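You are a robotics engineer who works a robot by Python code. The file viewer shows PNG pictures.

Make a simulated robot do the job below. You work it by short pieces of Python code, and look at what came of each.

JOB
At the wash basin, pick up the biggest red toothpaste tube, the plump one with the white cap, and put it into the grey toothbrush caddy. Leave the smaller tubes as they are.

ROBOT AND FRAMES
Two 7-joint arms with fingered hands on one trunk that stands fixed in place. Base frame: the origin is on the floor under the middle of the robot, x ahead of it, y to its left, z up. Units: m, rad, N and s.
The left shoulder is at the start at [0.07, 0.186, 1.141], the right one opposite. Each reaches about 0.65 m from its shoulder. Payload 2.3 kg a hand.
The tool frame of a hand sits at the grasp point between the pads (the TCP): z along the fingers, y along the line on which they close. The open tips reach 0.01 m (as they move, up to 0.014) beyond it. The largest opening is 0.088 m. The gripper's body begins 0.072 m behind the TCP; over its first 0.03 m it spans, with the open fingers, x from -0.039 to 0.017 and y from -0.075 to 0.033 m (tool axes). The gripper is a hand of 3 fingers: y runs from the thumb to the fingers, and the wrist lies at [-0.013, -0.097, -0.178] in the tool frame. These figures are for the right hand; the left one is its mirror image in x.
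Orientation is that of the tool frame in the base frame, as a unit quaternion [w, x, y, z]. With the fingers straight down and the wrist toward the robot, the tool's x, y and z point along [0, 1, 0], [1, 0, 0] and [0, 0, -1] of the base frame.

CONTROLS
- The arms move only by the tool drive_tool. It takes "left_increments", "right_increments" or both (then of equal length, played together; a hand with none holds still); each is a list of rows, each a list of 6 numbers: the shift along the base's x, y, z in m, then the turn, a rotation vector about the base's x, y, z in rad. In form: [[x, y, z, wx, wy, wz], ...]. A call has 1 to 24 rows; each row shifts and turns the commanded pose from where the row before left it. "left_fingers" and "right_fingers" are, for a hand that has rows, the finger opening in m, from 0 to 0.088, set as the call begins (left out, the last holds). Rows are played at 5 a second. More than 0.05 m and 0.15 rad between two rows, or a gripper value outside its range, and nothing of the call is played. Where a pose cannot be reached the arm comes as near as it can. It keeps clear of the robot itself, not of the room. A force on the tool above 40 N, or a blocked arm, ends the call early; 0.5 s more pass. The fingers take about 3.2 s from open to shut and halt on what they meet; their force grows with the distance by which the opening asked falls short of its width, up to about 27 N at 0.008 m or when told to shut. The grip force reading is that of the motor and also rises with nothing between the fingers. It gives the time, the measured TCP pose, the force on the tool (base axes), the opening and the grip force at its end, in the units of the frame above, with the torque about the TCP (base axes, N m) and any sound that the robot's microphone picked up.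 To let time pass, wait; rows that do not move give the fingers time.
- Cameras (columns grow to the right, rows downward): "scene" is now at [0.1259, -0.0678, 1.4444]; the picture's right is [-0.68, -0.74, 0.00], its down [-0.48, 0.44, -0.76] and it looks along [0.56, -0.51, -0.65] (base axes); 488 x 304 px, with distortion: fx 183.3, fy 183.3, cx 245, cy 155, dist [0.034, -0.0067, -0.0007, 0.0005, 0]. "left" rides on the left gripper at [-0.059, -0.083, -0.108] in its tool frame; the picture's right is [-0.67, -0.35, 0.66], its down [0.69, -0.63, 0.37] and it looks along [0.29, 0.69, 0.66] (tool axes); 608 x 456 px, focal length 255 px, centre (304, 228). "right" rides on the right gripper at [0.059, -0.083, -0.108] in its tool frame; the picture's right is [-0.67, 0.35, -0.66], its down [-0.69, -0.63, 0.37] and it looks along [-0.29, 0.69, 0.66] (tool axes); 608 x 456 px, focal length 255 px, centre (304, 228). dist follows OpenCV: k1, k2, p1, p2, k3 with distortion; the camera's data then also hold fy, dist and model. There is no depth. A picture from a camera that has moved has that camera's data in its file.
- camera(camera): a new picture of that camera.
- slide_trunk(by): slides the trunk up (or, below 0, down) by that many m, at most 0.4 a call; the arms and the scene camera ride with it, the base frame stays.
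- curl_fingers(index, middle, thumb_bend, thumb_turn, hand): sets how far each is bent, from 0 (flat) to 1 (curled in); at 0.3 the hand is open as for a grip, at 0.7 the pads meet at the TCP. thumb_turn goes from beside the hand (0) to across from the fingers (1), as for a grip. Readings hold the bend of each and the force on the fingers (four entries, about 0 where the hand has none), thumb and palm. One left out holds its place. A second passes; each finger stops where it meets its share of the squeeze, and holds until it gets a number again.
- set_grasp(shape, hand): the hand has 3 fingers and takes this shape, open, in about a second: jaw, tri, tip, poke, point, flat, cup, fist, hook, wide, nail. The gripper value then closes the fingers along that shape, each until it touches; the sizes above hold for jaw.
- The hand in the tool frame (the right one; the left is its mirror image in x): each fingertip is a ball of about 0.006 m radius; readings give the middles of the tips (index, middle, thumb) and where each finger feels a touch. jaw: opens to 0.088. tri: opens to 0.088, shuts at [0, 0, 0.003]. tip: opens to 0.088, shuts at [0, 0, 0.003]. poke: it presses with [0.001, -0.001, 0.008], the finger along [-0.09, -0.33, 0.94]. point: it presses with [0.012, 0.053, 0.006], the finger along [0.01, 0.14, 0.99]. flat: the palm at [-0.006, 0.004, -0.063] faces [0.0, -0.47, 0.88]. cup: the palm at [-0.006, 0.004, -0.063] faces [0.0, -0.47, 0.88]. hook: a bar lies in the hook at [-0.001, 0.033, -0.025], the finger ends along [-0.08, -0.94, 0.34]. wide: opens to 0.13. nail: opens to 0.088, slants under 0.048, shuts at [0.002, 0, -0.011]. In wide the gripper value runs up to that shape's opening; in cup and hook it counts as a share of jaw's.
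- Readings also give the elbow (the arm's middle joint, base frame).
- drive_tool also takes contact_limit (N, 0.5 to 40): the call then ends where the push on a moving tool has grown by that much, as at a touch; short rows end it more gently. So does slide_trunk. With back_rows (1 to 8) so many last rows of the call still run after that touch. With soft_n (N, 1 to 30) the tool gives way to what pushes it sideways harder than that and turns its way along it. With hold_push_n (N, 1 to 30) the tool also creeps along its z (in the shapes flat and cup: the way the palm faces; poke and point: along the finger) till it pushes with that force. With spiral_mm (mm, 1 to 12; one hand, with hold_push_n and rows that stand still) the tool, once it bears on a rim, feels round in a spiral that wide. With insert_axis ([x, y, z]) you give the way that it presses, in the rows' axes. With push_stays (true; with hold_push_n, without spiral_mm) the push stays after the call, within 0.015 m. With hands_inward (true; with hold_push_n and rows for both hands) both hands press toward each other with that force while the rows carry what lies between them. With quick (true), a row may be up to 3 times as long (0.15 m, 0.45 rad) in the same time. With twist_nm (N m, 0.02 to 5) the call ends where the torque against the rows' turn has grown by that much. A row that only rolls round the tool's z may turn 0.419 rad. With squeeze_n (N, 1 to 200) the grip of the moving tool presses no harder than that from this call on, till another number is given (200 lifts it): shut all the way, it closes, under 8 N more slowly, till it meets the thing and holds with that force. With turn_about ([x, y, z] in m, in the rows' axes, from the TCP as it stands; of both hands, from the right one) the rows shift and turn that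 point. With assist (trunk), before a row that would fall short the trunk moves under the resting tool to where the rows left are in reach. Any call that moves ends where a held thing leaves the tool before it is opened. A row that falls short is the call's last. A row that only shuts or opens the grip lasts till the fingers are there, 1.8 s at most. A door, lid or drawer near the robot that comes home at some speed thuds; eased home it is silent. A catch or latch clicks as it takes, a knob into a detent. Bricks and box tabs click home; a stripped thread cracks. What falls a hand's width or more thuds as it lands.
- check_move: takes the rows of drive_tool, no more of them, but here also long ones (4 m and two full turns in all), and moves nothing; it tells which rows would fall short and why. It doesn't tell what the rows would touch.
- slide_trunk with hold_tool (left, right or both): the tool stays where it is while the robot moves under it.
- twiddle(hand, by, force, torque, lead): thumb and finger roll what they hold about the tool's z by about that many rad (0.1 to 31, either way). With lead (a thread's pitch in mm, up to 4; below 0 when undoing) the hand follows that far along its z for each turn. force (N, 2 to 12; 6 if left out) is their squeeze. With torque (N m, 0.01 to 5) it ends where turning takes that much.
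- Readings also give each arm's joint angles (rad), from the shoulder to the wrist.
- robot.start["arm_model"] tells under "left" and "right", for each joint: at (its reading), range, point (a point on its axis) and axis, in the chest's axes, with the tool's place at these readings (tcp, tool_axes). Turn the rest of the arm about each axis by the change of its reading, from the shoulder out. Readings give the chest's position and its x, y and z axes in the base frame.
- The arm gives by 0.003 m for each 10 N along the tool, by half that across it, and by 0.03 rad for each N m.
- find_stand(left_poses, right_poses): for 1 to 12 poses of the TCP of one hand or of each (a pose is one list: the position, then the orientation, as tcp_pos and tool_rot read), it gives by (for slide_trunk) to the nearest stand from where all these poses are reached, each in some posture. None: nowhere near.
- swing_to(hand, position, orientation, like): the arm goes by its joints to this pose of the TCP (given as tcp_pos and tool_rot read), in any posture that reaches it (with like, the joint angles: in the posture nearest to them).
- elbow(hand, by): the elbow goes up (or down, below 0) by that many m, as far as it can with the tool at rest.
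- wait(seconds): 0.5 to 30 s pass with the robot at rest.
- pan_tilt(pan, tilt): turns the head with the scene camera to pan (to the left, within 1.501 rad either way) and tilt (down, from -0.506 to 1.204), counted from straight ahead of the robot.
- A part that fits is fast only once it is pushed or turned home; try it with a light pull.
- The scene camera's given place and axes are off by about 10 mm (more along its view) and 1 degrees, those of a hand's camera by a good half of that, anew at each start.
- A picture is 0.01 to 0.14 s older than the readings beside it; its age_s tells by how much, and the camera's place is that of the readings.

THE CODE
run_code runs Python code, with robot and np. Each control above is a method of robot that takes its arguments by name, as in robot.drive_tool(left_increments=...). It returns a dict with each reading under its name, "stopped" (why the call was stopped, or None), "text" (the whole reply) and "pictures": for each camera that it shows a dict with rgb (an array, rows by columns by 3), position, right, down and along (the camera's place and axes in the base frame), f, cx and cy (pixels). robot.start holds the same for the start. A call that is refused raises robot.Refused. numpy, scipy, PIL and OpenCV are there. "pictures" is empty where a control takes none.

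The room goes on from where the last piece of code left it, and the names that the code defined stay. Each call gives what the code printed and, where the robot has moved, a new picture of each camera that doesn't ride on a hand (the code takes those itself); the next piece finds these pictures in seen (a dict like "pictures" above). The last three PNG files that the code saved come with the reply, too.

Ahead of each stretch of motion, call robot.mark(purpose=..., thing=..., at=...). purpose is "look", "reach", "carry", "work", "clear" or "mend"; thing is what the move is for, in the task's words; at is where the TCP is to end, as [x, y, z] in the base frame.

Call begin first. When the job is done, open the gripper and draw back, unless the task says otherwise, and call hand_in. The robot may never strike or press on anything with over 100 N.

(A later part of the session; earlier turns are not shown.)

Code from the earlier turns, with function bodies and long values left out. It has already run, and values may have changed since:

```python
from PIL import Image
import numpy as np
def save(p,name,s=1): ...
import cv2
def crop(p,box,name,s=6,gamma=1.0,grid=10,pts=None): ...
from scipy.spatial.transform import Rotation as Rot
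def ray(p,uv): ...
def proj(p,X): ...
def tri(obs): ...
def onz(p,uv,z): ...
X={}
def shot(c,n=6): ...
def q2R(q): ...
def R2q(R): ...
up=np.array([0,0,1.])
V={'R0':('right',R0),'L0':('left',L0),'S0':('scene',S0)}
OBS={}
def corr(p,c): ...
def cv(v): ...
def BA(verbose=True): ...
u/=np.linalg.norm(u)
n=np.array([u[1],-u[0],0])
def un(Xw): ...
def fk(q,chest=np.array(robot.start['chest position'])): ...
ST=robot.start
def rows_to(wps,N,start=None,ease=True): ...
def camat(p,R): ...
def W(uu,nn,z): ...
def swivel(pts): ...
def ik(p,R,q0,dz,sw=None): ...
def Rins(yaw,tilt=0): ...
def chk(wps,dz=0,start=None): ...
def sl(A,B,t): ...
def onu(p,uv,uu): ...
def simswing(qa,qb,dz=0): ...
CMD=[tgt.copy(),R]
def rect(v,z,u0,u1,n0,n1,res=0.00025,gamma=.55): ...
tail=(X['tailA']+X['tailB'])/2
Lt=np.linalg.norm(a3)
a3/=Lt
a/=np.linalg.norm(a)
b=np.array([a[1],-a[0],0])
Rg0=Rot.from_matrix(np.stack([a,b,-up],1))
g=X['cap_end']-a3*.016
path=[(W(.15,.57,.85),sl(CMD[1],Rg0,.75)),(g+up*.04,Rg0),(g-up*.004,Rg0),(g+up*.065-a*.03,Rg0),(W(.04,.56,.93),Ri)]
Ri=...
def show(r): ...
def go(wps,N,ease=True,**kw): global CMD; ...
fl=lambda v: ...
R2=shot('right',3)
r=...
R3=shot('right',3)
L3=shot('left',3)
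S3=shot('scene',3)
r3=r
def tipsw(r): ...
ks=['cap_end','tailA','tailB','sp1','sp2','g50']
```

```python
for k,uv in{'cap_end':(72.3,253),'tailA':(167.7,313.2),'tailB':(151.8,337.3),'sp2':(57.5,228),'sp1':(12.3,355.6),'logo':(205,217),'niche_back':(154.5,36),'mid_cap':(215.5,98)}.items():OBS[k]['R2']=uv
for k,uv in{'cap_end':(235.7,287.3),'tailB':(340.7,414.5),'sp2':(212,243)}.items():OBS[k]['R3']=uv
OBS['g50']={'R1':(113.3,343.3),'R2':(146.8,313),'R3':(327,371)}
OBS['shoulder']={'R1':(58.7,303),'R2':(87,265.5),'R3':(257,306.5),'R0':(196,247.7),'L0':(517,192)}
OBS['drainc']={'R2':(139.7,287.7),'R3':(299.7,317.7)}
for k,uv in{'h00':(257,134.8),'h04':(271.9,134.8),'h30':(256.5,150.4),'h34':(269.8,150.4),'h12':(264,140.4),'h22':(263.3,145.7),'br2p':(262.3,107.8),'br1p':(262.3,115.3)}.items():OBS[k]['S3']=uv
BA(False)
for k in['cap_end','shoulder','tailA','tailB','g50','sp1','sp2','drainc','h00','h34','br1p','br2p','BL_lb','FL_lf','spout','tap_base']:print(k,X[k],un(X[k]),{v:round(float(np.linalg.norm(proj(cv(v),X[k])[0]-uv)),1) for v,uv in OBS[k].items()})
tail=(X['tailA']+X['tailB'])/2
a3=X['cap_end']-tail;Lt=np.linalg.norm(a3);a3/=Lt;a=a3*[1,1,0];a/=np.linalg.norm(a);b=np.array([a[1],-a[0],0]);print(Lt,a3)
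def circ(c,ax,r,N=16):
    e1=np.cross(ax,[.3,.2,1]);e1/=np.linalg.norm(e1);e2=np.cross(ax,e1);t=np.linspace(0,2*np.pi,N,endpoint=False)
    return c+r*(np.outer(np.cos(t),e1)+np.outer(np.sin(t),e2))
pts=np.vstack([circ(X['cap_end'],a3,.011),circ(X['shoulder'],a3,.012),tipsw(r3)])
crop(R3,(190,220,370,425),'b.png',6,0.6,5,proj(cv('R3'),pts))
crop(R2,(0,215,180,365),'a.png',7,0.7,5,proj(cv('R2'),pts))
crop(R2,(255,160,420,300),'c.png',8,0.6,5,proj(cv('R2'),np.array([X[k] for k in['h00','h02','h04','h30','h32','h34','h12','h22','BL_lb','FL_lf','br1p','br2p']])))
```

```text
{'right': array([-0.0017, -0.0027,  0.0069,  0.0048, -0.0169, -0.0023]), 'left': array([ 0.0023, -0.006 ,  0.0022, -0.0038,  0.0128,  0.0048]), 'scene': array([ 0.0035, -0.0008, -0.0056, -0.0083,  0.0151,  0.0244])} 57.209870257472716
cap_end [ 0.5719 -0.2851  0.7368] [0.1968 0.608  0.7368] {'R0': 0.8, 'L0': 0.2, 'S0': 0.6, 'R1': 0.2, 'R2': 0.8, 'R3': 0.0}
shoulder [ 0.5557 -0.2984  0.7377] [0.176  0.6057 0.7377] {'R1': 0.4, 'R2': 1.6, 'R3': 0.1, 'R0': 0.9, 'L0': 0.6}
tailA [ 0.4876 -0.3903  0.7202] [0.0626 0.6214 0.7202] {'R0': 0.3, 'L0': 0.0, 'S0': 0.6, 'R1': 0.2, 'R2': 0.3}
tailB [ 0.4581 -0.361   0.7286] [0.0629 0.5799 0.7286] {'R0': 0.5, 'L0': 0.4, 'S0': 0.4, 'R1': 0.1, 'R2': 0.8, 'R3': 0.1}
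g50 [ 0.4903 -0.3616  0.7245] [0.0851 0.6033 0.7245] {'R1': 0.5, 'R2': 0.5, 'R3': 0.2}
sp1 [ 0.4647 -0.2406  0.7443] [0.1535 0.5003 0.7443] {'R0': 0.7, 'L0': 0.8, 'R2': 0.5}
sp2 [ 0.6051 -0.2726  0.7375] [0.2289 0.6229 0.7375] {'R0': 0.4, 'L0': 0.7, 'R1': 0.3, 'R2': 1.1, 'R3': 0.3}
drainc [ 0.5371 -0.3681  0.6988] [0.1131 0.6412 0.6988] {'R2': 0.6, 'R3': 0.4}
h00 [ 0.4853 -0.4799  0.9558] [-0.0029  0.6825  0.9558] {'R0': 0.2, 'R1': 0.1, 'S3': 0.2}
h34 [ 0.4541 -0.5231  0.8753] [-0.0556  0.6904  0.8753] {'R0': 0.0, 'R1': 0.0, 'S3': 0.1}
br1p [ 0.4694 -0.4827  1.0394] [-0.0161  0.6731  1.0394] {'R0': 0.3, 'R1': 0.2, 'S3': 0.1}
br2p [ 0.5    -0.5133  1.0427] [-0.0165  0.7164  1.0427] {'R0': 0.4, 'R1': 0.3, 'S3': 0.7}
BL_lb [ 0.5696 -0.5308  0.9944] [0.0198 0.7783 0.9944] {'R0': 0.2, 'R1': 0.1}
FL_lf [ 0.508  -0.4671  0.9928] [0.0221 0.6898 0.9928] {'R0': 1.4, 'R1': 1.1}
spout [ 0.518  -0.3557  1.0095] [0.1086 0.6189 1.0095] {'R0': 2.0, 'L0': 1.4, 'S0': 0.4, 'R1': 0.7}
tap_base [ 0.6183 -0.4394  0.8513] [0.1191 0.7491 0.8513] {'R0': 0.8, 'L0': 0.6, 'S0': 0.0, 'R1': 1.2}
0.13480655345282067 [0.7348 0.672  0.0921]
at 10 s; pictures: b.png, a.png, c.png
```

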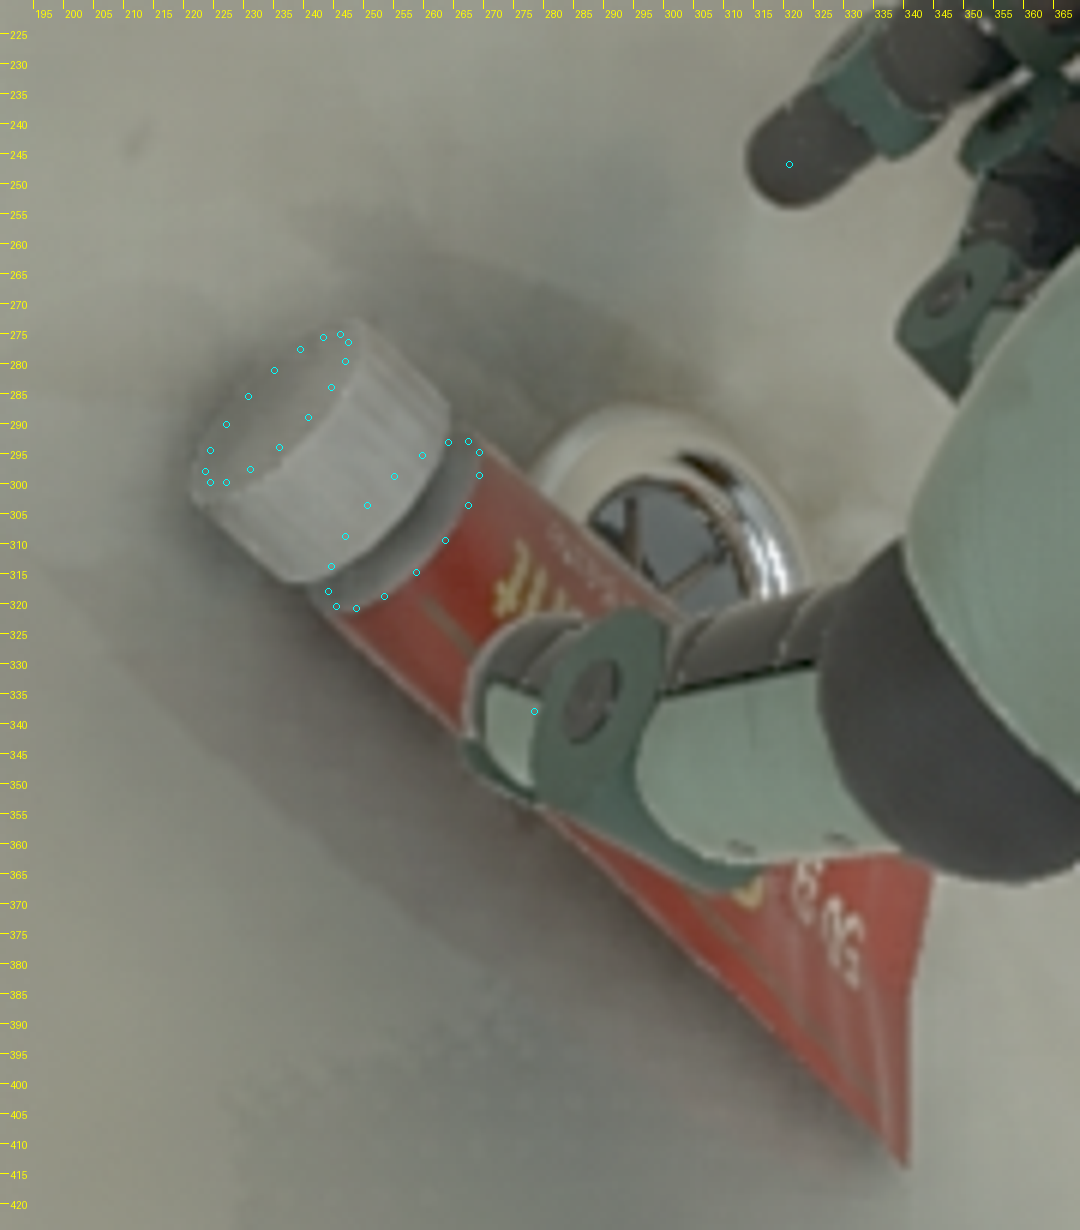

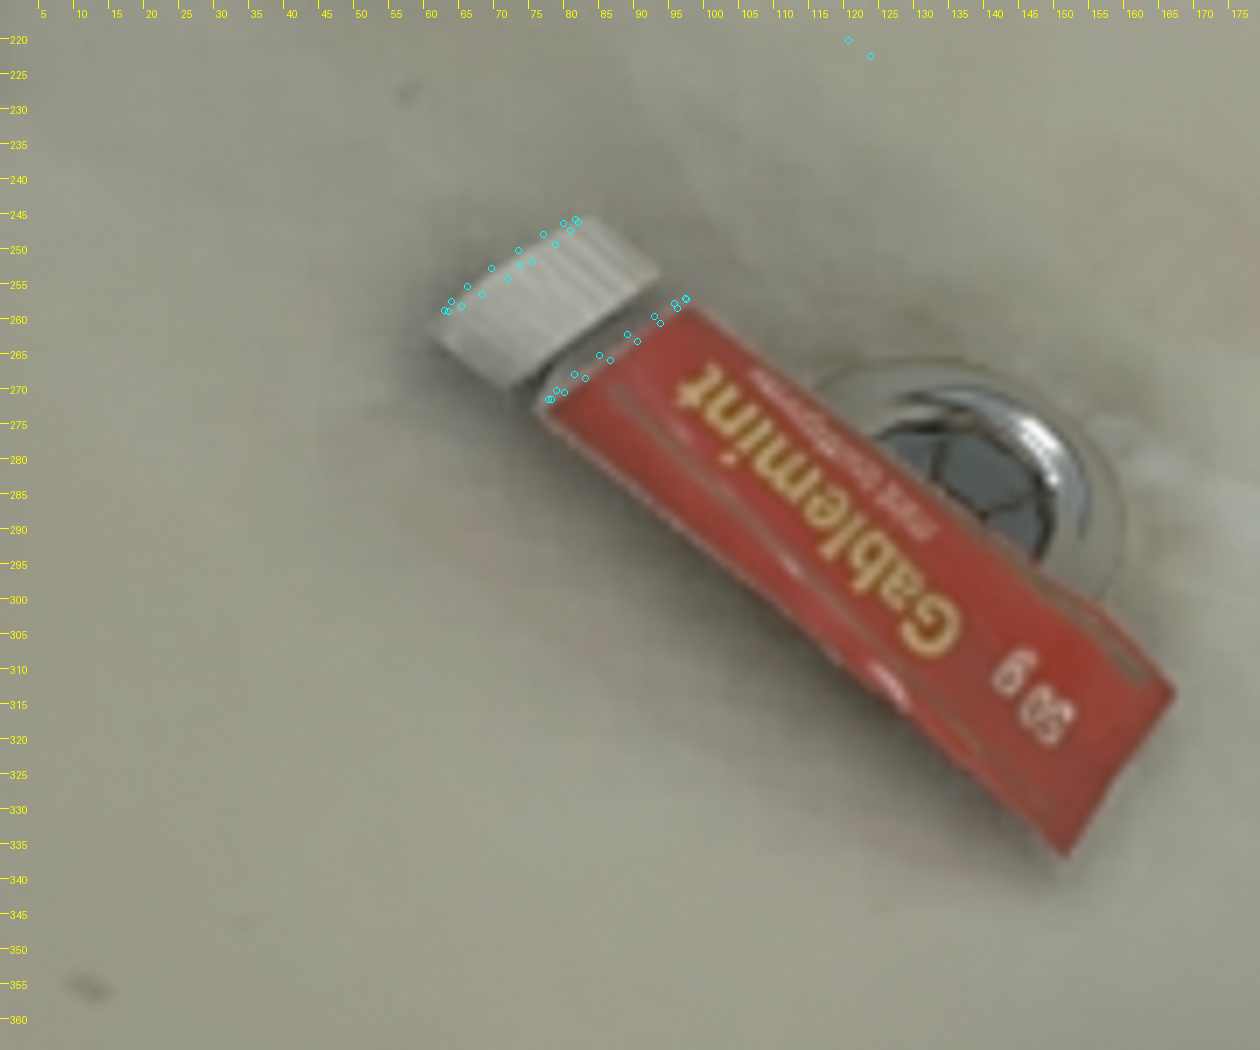

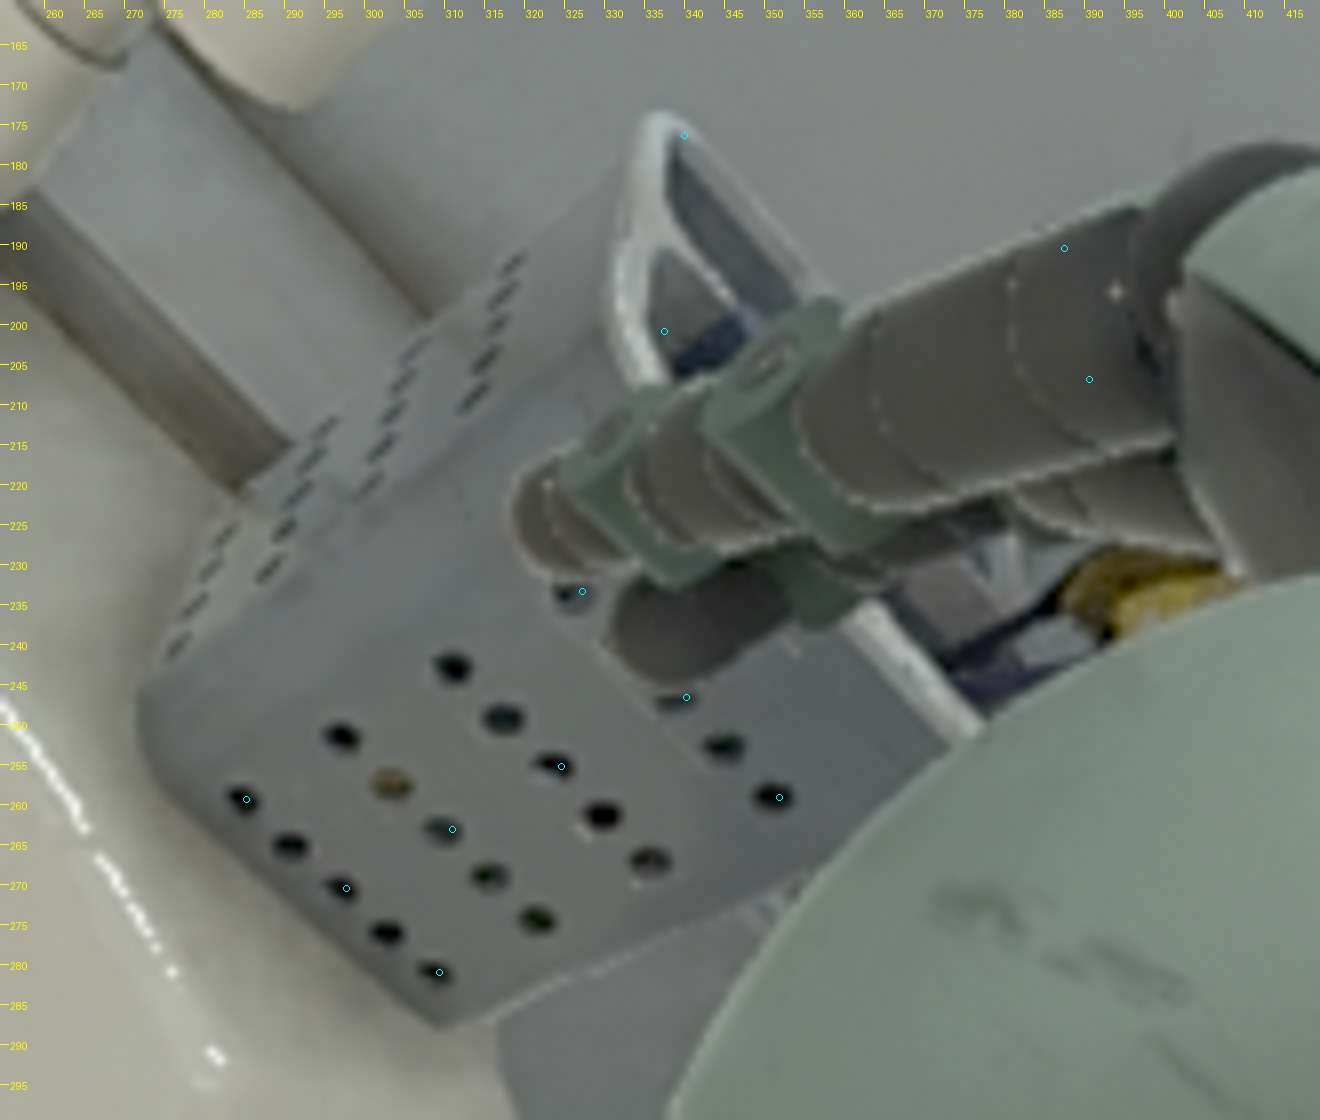

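```python
for k,uv in{'h00':(326.2,233.7),'h02':(339,246.5),'h04':(351,259),'h30':(284.7,259.4),'h32':(297,270.4),'h34':(308.7,281),'h12':(323.6,255.2),'h22':(309.8,263.2)}.items():OBS[k]['R2']=uv
g=W(.1785,.6062,.7385);print(g)
robot.mark(purpose='reach',thing='biggest red toothpaste tube',at=fl(g))
r=go([(g,Rg0)],10,right_fingers=0.042,contact_limit=4)
R4=shot('right',2);V['R4']=('right',R4)
pts=np.vstack([circ(X['cap_end'],a3,.0128),circ(X['shoulder'],a3,.0125),tipsw(r)])
crop(R4,(220,200,420,400),'a.png',6,0.6,10,proj(cv('R4'),pts))
```

```text
[ 0.5578 -0.2969  0.7385]
stopped None t 13.8
  right_tcp_pos [0.5572, -0.2964, 0.7386]
  right_tool_rot [0.001, 0.931, 0.365, 0.001]
  right_wrist_force [0.1, -0.6, -0.4]
  right_moment [-0.01, 0.0, 0.05]
  right_gripper_width 0.0416
  right_grasp_force 0.1
  right_shape tip
  right_bend [0.51, 0.93, 0.52, 1.0]
  right_finger forces [0.0, 0.1, 0.0, 0.0, 0.1, 0.0]
  right_fingertips [[-0.0006, 0.0275, 0.0024], [-0.0073, -0.0026, -0.039], [0.0004, -0.0284, 0.0019]]
  right_joint angles [1.559, 0.384, 0.794, 0.771, 1.407, 0.848, -1.623]
  right_elbow [0.2873, -0.2569, 1.0123]
  chest position [0.0054, -0.0027, 1.0314]
 + right joints allow a turn about the tool's z of [0.175, -0.698]
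  un [0.1784 0.6054 0.7386]
right noise 1.4902474630481397
at 14 s; pictures: scene, a.png
```

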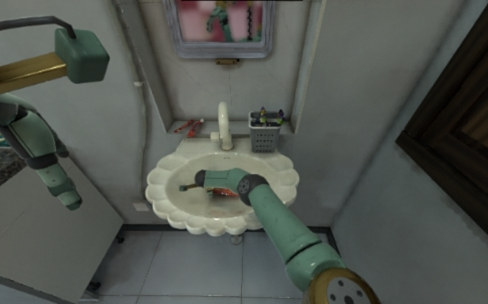

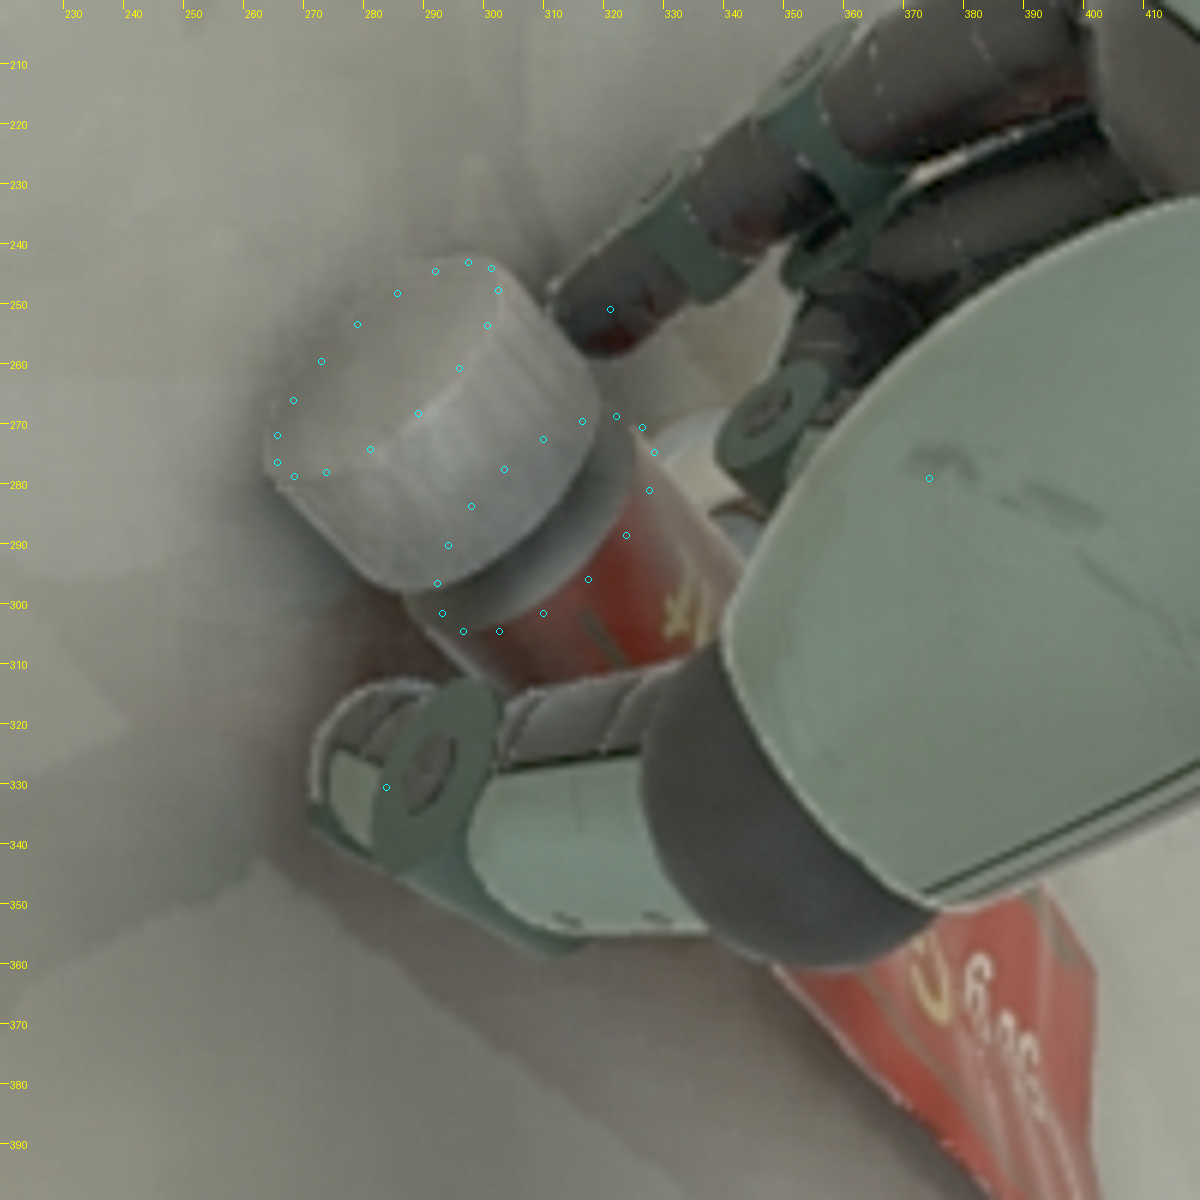

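```python
r=robot.drive_tool(right_increments=[[0]*6]*4,right_fingers=0.0,squeeze_n=2.5);show(r)
R5=shot('right',2);V['R5']=('right',R5)
pts=np.vstack([circ(X['cap_end'],a3,.0128),X['tailA'],X['tailB'],tipsw(r)])
crop(R5,(220,200,440,456),'a.png',5,0.6,10,proj(cv('R5'),pts))
```

```text
stopped None t 15.6
  right_tcp_pos [0.5574, -0.2966, 0.7387]
  right_tool_rot [0.001, 0.931, 0.365, 0.001]
  right_wrist_force [0.2, 0.1, -0.4]
  right_moment [-0.01, -0.02, -0.02]
  right_gripper_width 0.0237
  right_grasp_force 2.6
  right_shape tip
  right_bend [0.59, 0.96, 0.59, 1.0]
  right_finger forces [2.4, 0.0, 0.0, 0.0, 2.3, 0.0]
  right_fingertips [[0.0, 0.0168, 0.0031], [-0.0077, -0.0032, -0.043], [0.0004, -0.0185, 0.002]]
  right_joint angles [1.559, 0.384, 0.796, 0.771, 1.407, 0.848, -1.623]
  right_elbow [0.2873, -0.2569, 1.0123]
  chest position [0.0055, -0.0027, 1.0314]
 + left_mean force [-0.08, -0.1, -0.15]
 + right_mean force [0.12, -0.09, 0.13]
 + right_touch [[-0.0017, 0.0129, 0.0032], None, [0.0001, -0.0126, 0.0016]]
 + right joints allow a turn about the tool's z of [0.175, -0.698]
  un [0.1784 0.6057 0.7387]
right noise 1.9483964937588907
at 16 s; pictures: scene, a.png
```

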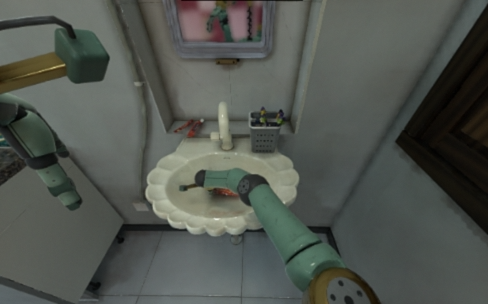

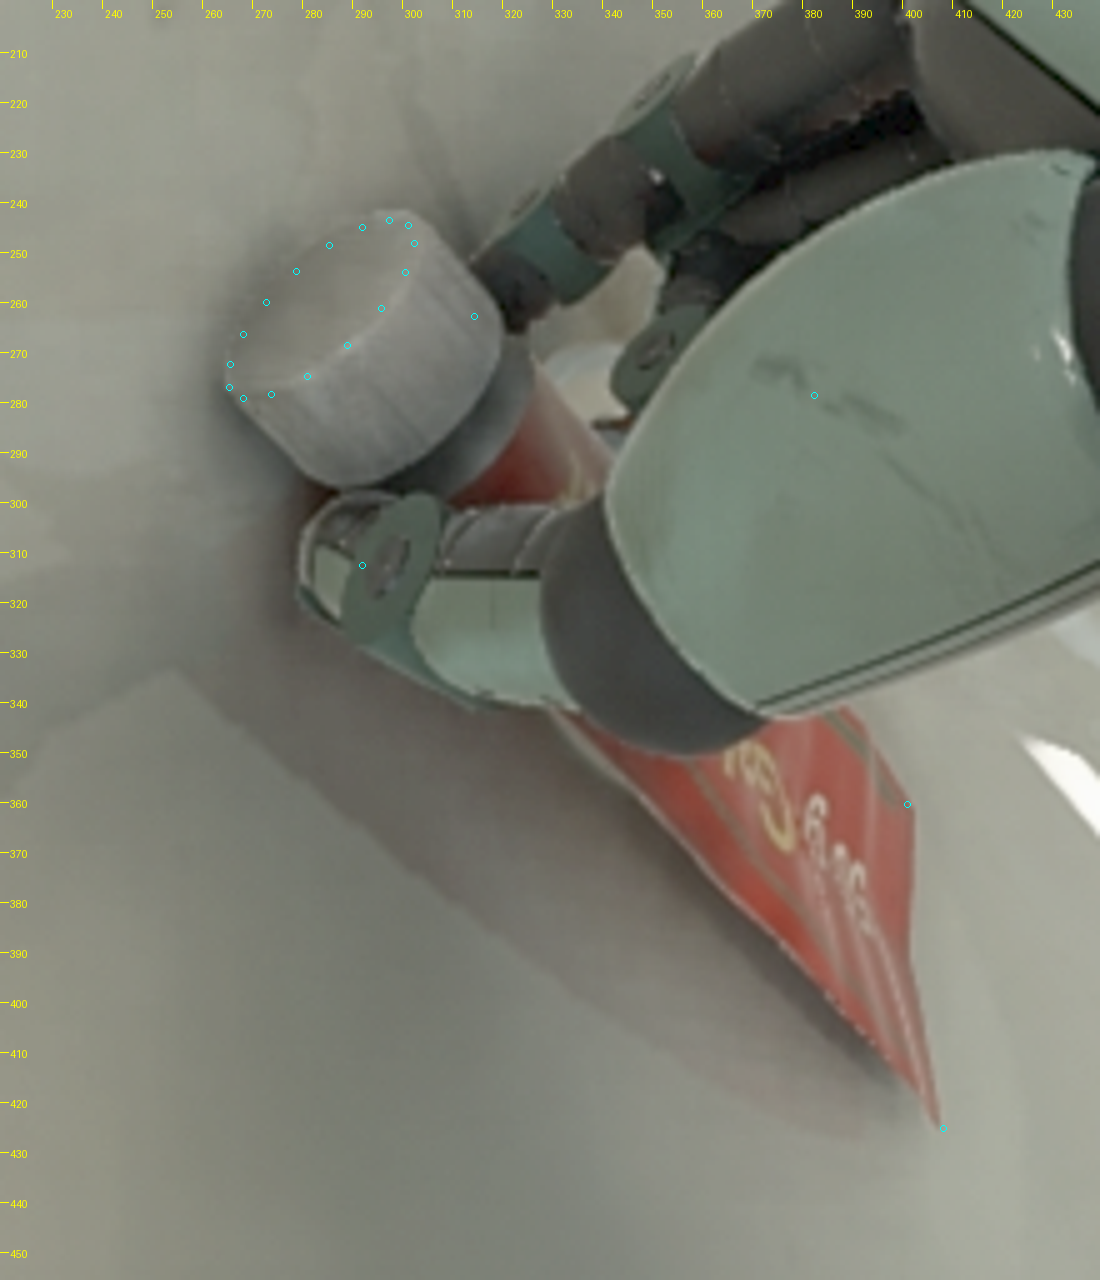

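```python
C=W(-.002,.759,.991)
robot.mark(purpose='carry',thing='biggest red toothpaste tube',at=fl(C+up*.04))
piv=g-up*.0025;v=piv-tail;Lp=np.linalg.norm(v);th0=np.arcsin(v[2]/Lp);print(Lp,np.degrees(th0))
wps=[(g+Lp*(a*(np.cos(t)-np.cos(th0))+up*(np.sin(t)-np.sin(th0))),Rg0) for t in np.linspace(th0,np.radians(44),5)[1:]]
r=go(wps,10)
R6=shot('right',2);V['R6']=('right',R6);L6=shot('left',2)
pts=np.vstack([X['tailA'],X['tailB'],tipsw(r)])
crop(R6,(200,200,440,456),'a.png',5,0.6,10,proj(cv('R6'),pts))
crop(L6,(408,60,608,260),'b.png',5,0.7,10)
```

```text
0.11641703222183207 5.726863426380673
stopped None t 18.8
  right_tcp_pos [0.5332, -0.3178, 0.8069]
  right_tool_rot [0.001, 0.931, 0.364, 0.001]
  right_wrist_force [0.5, -0.5, -0.9]
  right_moment [0.0, -0.02, 0.04]
  right_gripper_width 0.0239
  right_grasp_force 2.9
  right_shape tip
  right_bend [0.59, 0.96, 0.59, 1.0]
  right_finger forces [2.0, 0.0, 0.0, 0.0, 2.0, 0.0]
  right_fingertips [[0.0, 0.0168, 0.0031], [-0.0077, -0.0032, -0.043], [0.0004, -0.0185, 0.002]]
  right_joint angles [1.869, 0.597, 0.745, 1.178, 1.351, 0.962, -1.567]
  right_elbow [0.2622, -0.2997, 1.0718]
  chest position [0.0053, -0.0031, 1.0314]
 + right_touch [[-0.0011, 0.0128, 0.0041], None, [-0.0015, -0.0133, 0.0027]]
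 + right joints allow a turn about the tool's z of [0.524, -0.698]
  un [0.1463 0.6032 0.8069]
right noise 2.6328127251340687
left noise 1.8672126724004627
at 19 s; pictures: scene, a.png, b.png
```

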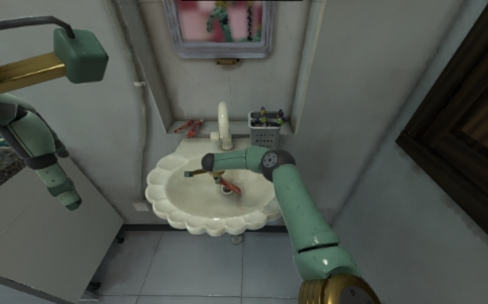

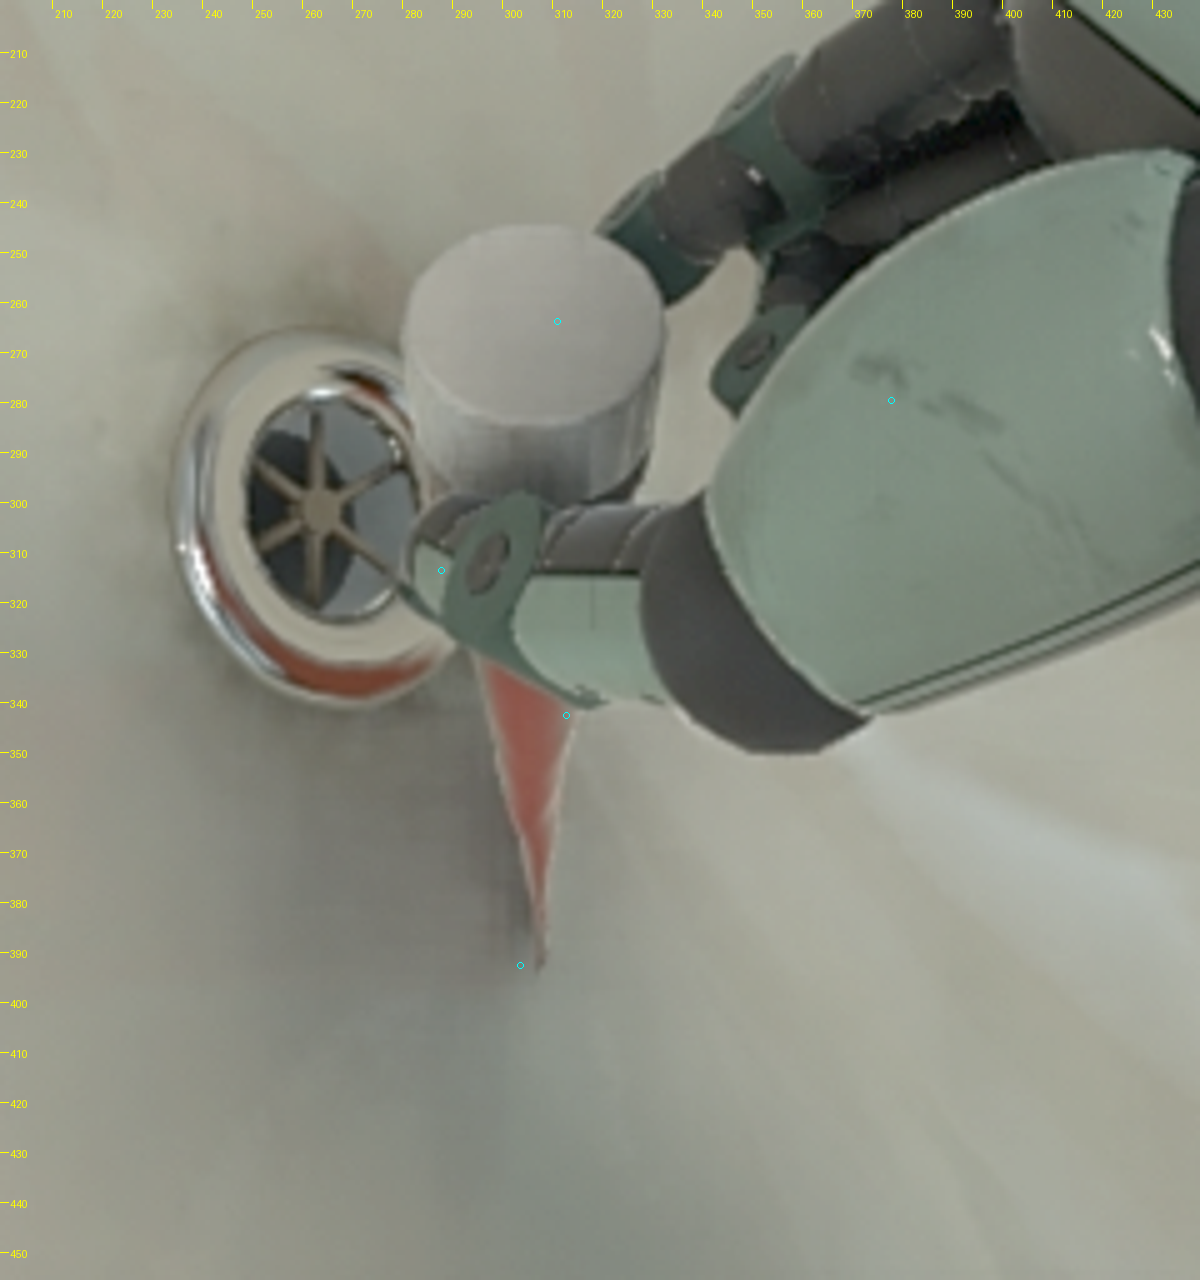

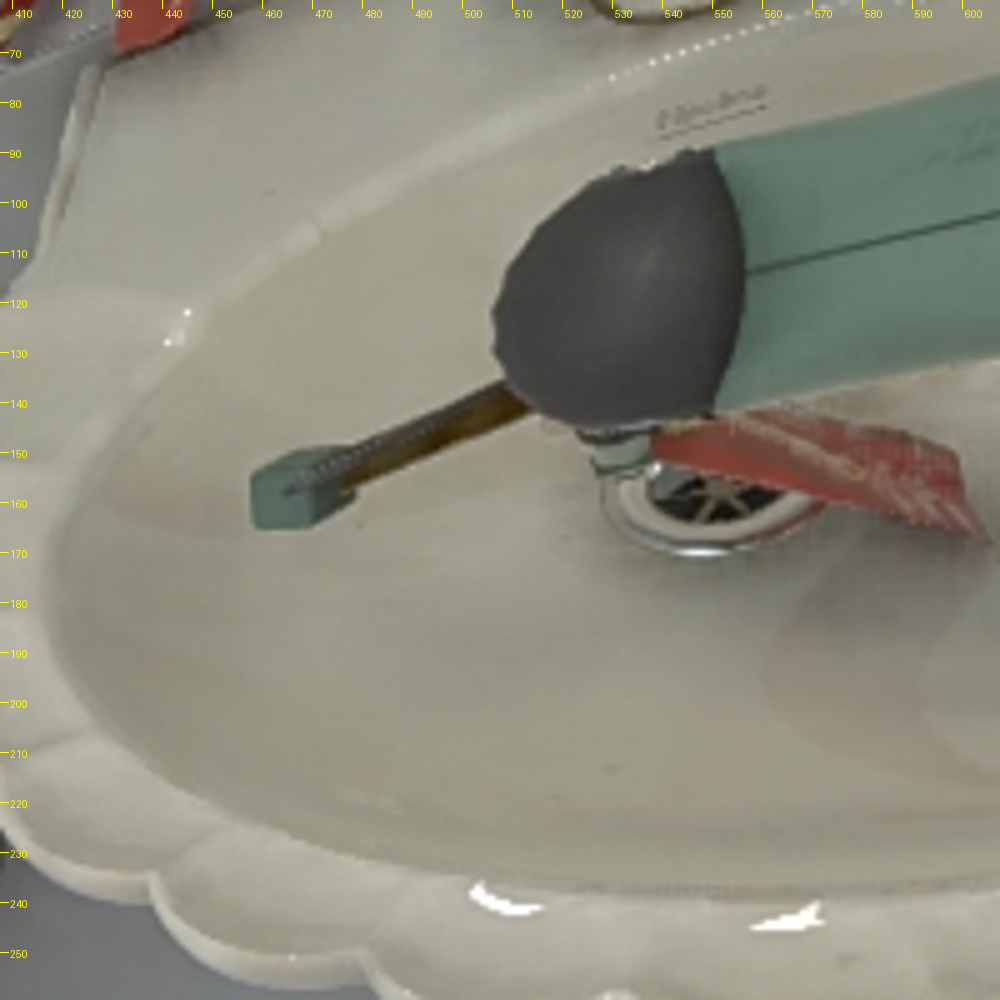

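```python
Ri=Rins(-10,42)
hand=[((0,0,0),.015),((0,.025,-.02),.012),((0,.03,-.05),.018),((-.005,.015,-.08),.03),((-.01,-.03,-.10),.035),((-.013,-.065,-.135),.035),((-.013,-.097,-.178),.03),((0,-.025,-.02),.012),((0,-.03,-.055),.022),((.059,-.083,-.108),.025),((.065,-.097,-.12),.025)]
dt=np.array([-np.cos(np.radians(42)),0,np.sin(np.radians(42))])
hand+=[(tuple(dt*s),.021) for s in(.04,.08,.115)]
tap=np.array([W(.112,nn,z) for nn,z in[(.619,1.0),(.62,1.02),(.625,1.05),(.645,1.08),(.68,1.092),(.72,1.075),(.745,1.03),(.748,.98),(.748,.93)]])
def clear(rows,start):
    p,R=start;out=[]
    for w in rows:
        p=p+w[:3];R=Rot.from_rotvec(w[3:])*R
        H=p+R.apply([h[0] for h in hand]);rad=np.array([h[1] for h in hand])
        d=(np.linalg.norm(H[:,None]-tap[None],axis=2)-rad[:,None]-.02).min()
        out.append(np.r_[un(p),un(p+R.apply(dt*.118)),d])
    return np.array(out)
w1=[(W(.10,.585,.87),sl(Rg0,Ri,.4)),(W(.05,.57,.935),sl(Rg0,Ri,.78)),(W(.025,.575,1.0),Ri)]
rows=rows_to(w1,14);print(clear(rows,CMD).round(3))
print(robot.check_move(right_increments=rows)['text'])
print(chk(w1+[(W(.01,.70,1.005),Ri),(W(0,.765,.955),Ri),(W(0,.765,.84),Ri)]))
```

```text
[[0.142 0.602 0.815 0.057 0.597 0.733 0.046]
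 [0.135 0.6   0.824 0.055 0.592 0.738 0.041]
 [0.128 0.597 0.835 0.052 0.587 0.745 0.037]
 [0.119 0.593 0.847 0.049 0.581 0.752 0.03 ]
 [0.109 0.589 0.859 0.046 0.576 0.76  0.027]
 [0.098 0.584 0.872 0.043 0.57  0.769 0.031]
 [0.086 0.579 0.885 0.039 0.565 0.777 0.041]
 [0.074 0.575 0.898 0.036 0.562 0.788 0.054]
 [0.062 0.572 0.914 0.033 0.56  0.8   0.068]
 [0.052 0.57  0.931 0.03  0.561 0.816 0.069]
 [0.043 0.57  0.95  0.028 0.563 0.834 0.063]
 [0.036 0.572 0.97  0.027 0.567 0.852 0.06 ]
 [0.03  0.574 0.987 0.026 0.572 0.869 0.06 ]
 [0.025 0.575 1.    0.025 0.575 0.882 0.062]]
every row is in reach
right fingertips at the last pose, as now bent (base frame): [[0.427, -0.402, 0.998], [0.392, -0.375, 1.024], [0.433, -0.367, 0.999]]
every row is in reach
at 19 s; pictures: scene
```

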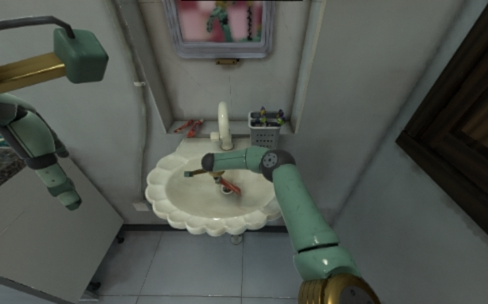

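```python
w1=[(W(.10,.573,.866),sl(Rg0,Ri,.4)),(W(.05,.563,.935),sl(Rg0,Ri,.78)),(W(.022,.578,1.0),Ri)]
rows=[[0.]*6]+rows_to(w1,15);print(clear(rows,CMD)[:,-1].min())
robot.mark(purpose='carry',thing='biggest red toothpaste tube',at=fl(C+up*.04))
r=robot.drive_tool(right_increments=rows,right_fingers=0.0,squeeze_n=10);show(r)
R7=shot('right',2);V['R7']=('right',R7);S7=shot('scene',2);V['S7']=('scene',S7);r7=r
if not r['stopped'] and r['right_gripper_width']>0.015:
    CMD=[w1[-1][0].copy(),Ri]
    r=robot.slide_trunk(by=0.17);show(r);CMD[0]=CMD[0]+up*.17
R8=shot('right',3);V['R8']=('right',R8);S8=shot('scene',3);V['S8']=('scene',S8);r8=r
save(R7,'a.png',2);save(R8,'b.png',2)
crop(S7,(200,80,330,210),'c1.png',6,.7);crop(S8,(200,80,330,210),'c2.png',6,.7)
Image.fromarray(np.hstack([np.array(Image.open(f)) for f in('c1.png','c2.png')])).save('c.png')
import os;os.remove('c1.png');os.remove('c2.png')
```

```text
0.03505898502149295
stopped None t 23.0
  right_tcp_pos [0.4282, -0.3889, 0.9997]
  right_tool_rot [0.037, 0.911, -0.079, 0.404]
  right_wrist_force [-0.3, 0.8, -0.6]
  right_moment [0.01, 0.01, 0.03]
  right_gripper_width 0.0217
  right_grasp_force 10.1
  right_shape tip
  right_bend [0.61, 1.0, 0.61, 1.0]
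  right_finger forces [10.6, 0.0, 0.1, 0.0, 9.6, 0.1]
  right_fingertips [[-0.0002, 0.016, 0.0042], [-0.0079, -0.0017, -0.0496], [0.0, -0.0157, 0.0024]]
  right_joint angles [2.602, 1.208, 0.744, 2.105, 0.918, 1.689, -0.408]
  right_elbow [0.1329, -0.3956, 1.105]
  chest position [0.0043, -0.0034, 1.0323]
 + right_touch [[0.0003, 0.0125, 0.0034], None, [-0.0014, -0.0127, 0.0026]]
 + right joints allow a turn about the tool's z of [4.189, -1.745]
  un [0.0221 0.578  0.9997]
right noise 1.5536425057552972
scene noise 1.0912254502859744
stopped None t 25.6
  right_tcp_pos [0.4284, -0.3893, 1.1689]
  right_tool_rot [0.037, 0.911, -0.078, 0.403]
  right_wrist_force [-0.1, 0.8, -1.9]
  right_moment [0.02, -0.02, -0.02]
  right_gripper_width 0.0199
  right_grasp_force 10.1
  right_shape tip
  right_bend [0.6, 1.0, 0.62, 1.0]
  right_finger forces [10.2, 0.1, 0.0, 0.1, 9.4, 0.1]
  right_fingertips [[-0.0002, 0.016, 0.0042], [-0.0079, -0.0017, -0.0496], [0.0, -0.0157, 0.0024]]
  right_joint angles [2.588, 1.215, 0.763, 2.107, 0.913, 1.698, -0.415]
  right_elbow [0.1341, -0.3936, 1.2732]
  chest position [0.0047, -0.0048, 1.2016]
 + right_touch [[-0.0002, 0.014, 0.0027], None, [0.0002, -0.0122, 0.0027]]
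  un [0.0219 0.5784 1.1689]
right noise 1.170498304664583
scene noise 1.0924059567911533
at 26 s; pictures: scene, a.png, b.png, c.png
```

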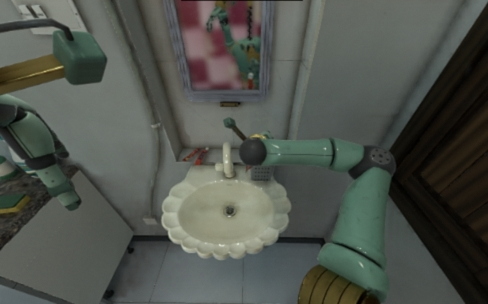

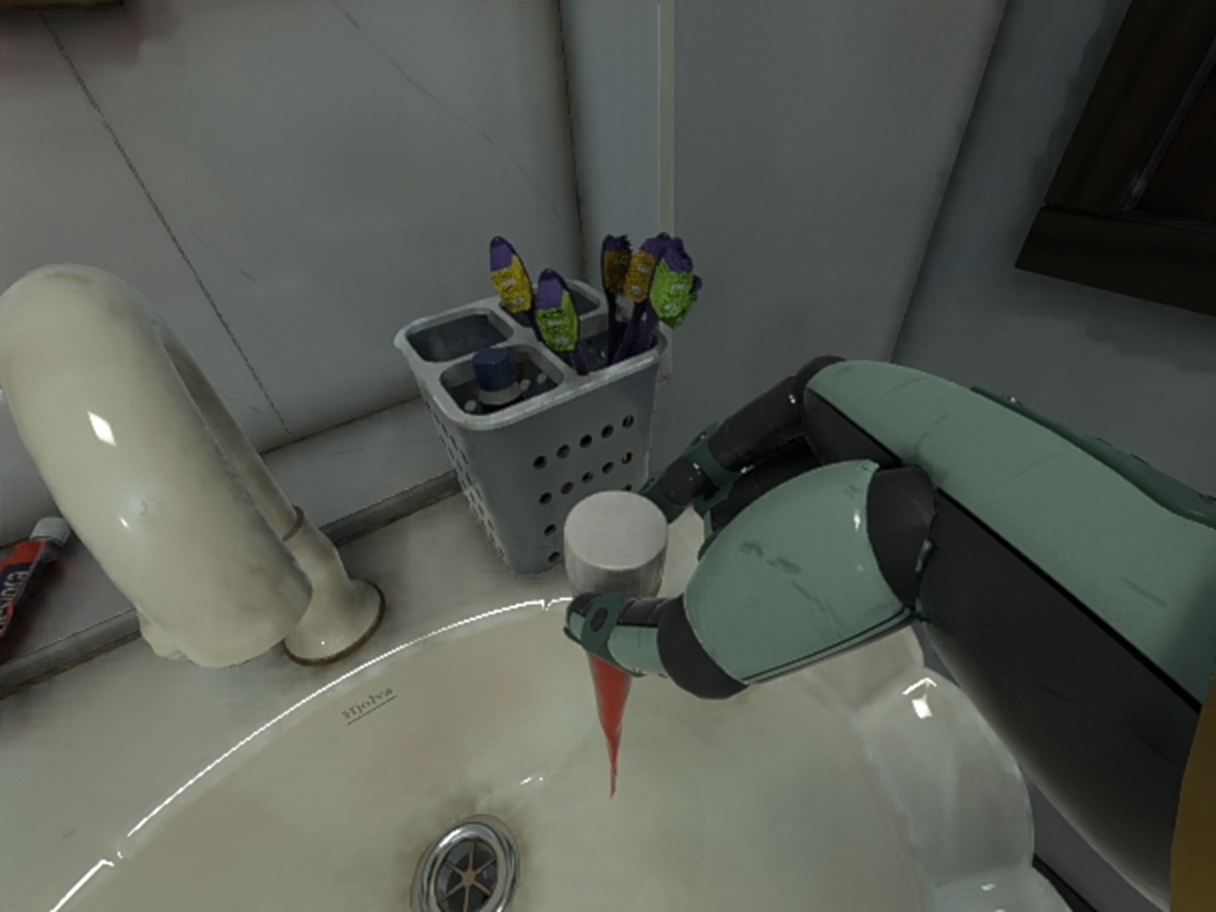

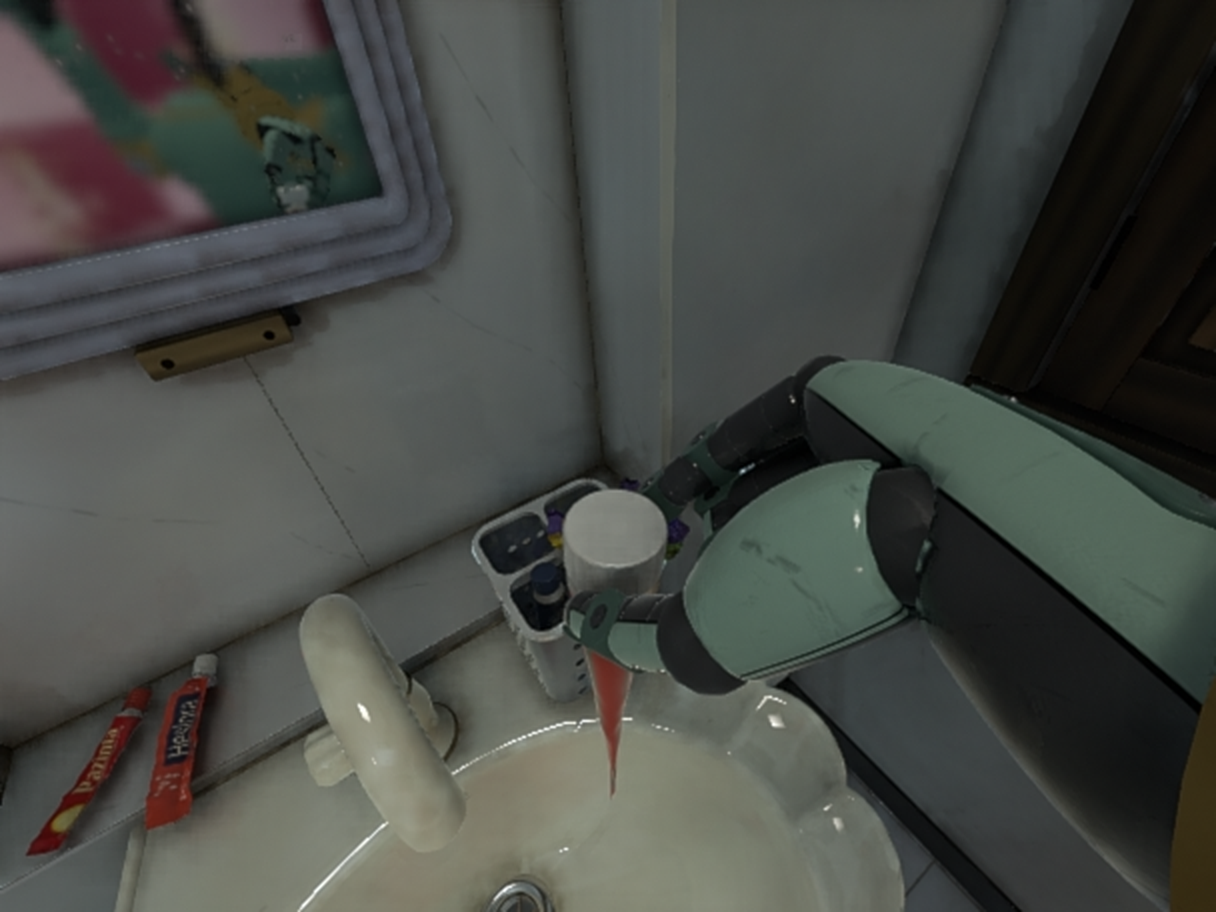

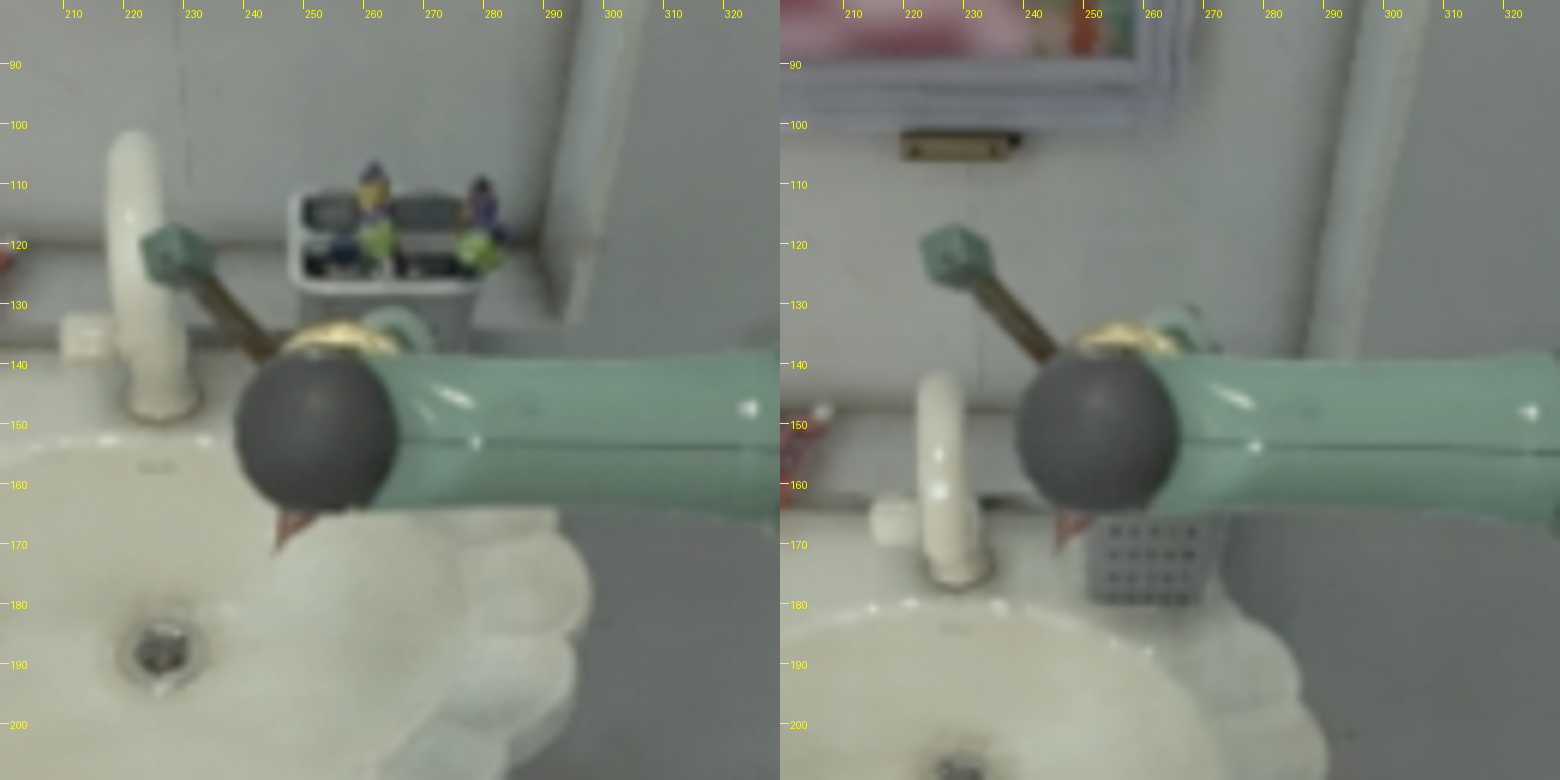

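```python
zt=.991
sq=lambda z:np.array([W(uu,nn,z) for uu,nn in[(.022,.735),(.022,.759),(.022,.783),(-.002,.783),(-.026,.783),(-.026,.759),(-.026,.735),(-.002,.735)]])
ks=['h00','h02','h04','h12','h30','br1p','br2p']
crop(R7,(185,105,360,290),'a.png',7,0.6,5,proj(cv('R7'),np.vstack([sq(zt)]+[X[k] for k in ks])))
crop(R8,(220,225,350,410),'b.png',7,0.55,5,proj(cv('R8'),np.vstack([sq(zt)]+[X[k] for k in ks])))
tb,e=tri([(cv('R7'),(305.7,398)),(cv('S7'),(245,171.3))]);print(un(tb),e,un(tb-np.array(r7['right_tcp_pos'])))
```

```text
[0.0406 0.5637 0.8897] [array([ 1. , -1.2]), array([-0.3,  0.1])] [ 0.0186 -0.0143 -0.11  ]
at 26 s; pictures: a.png, b.png
```

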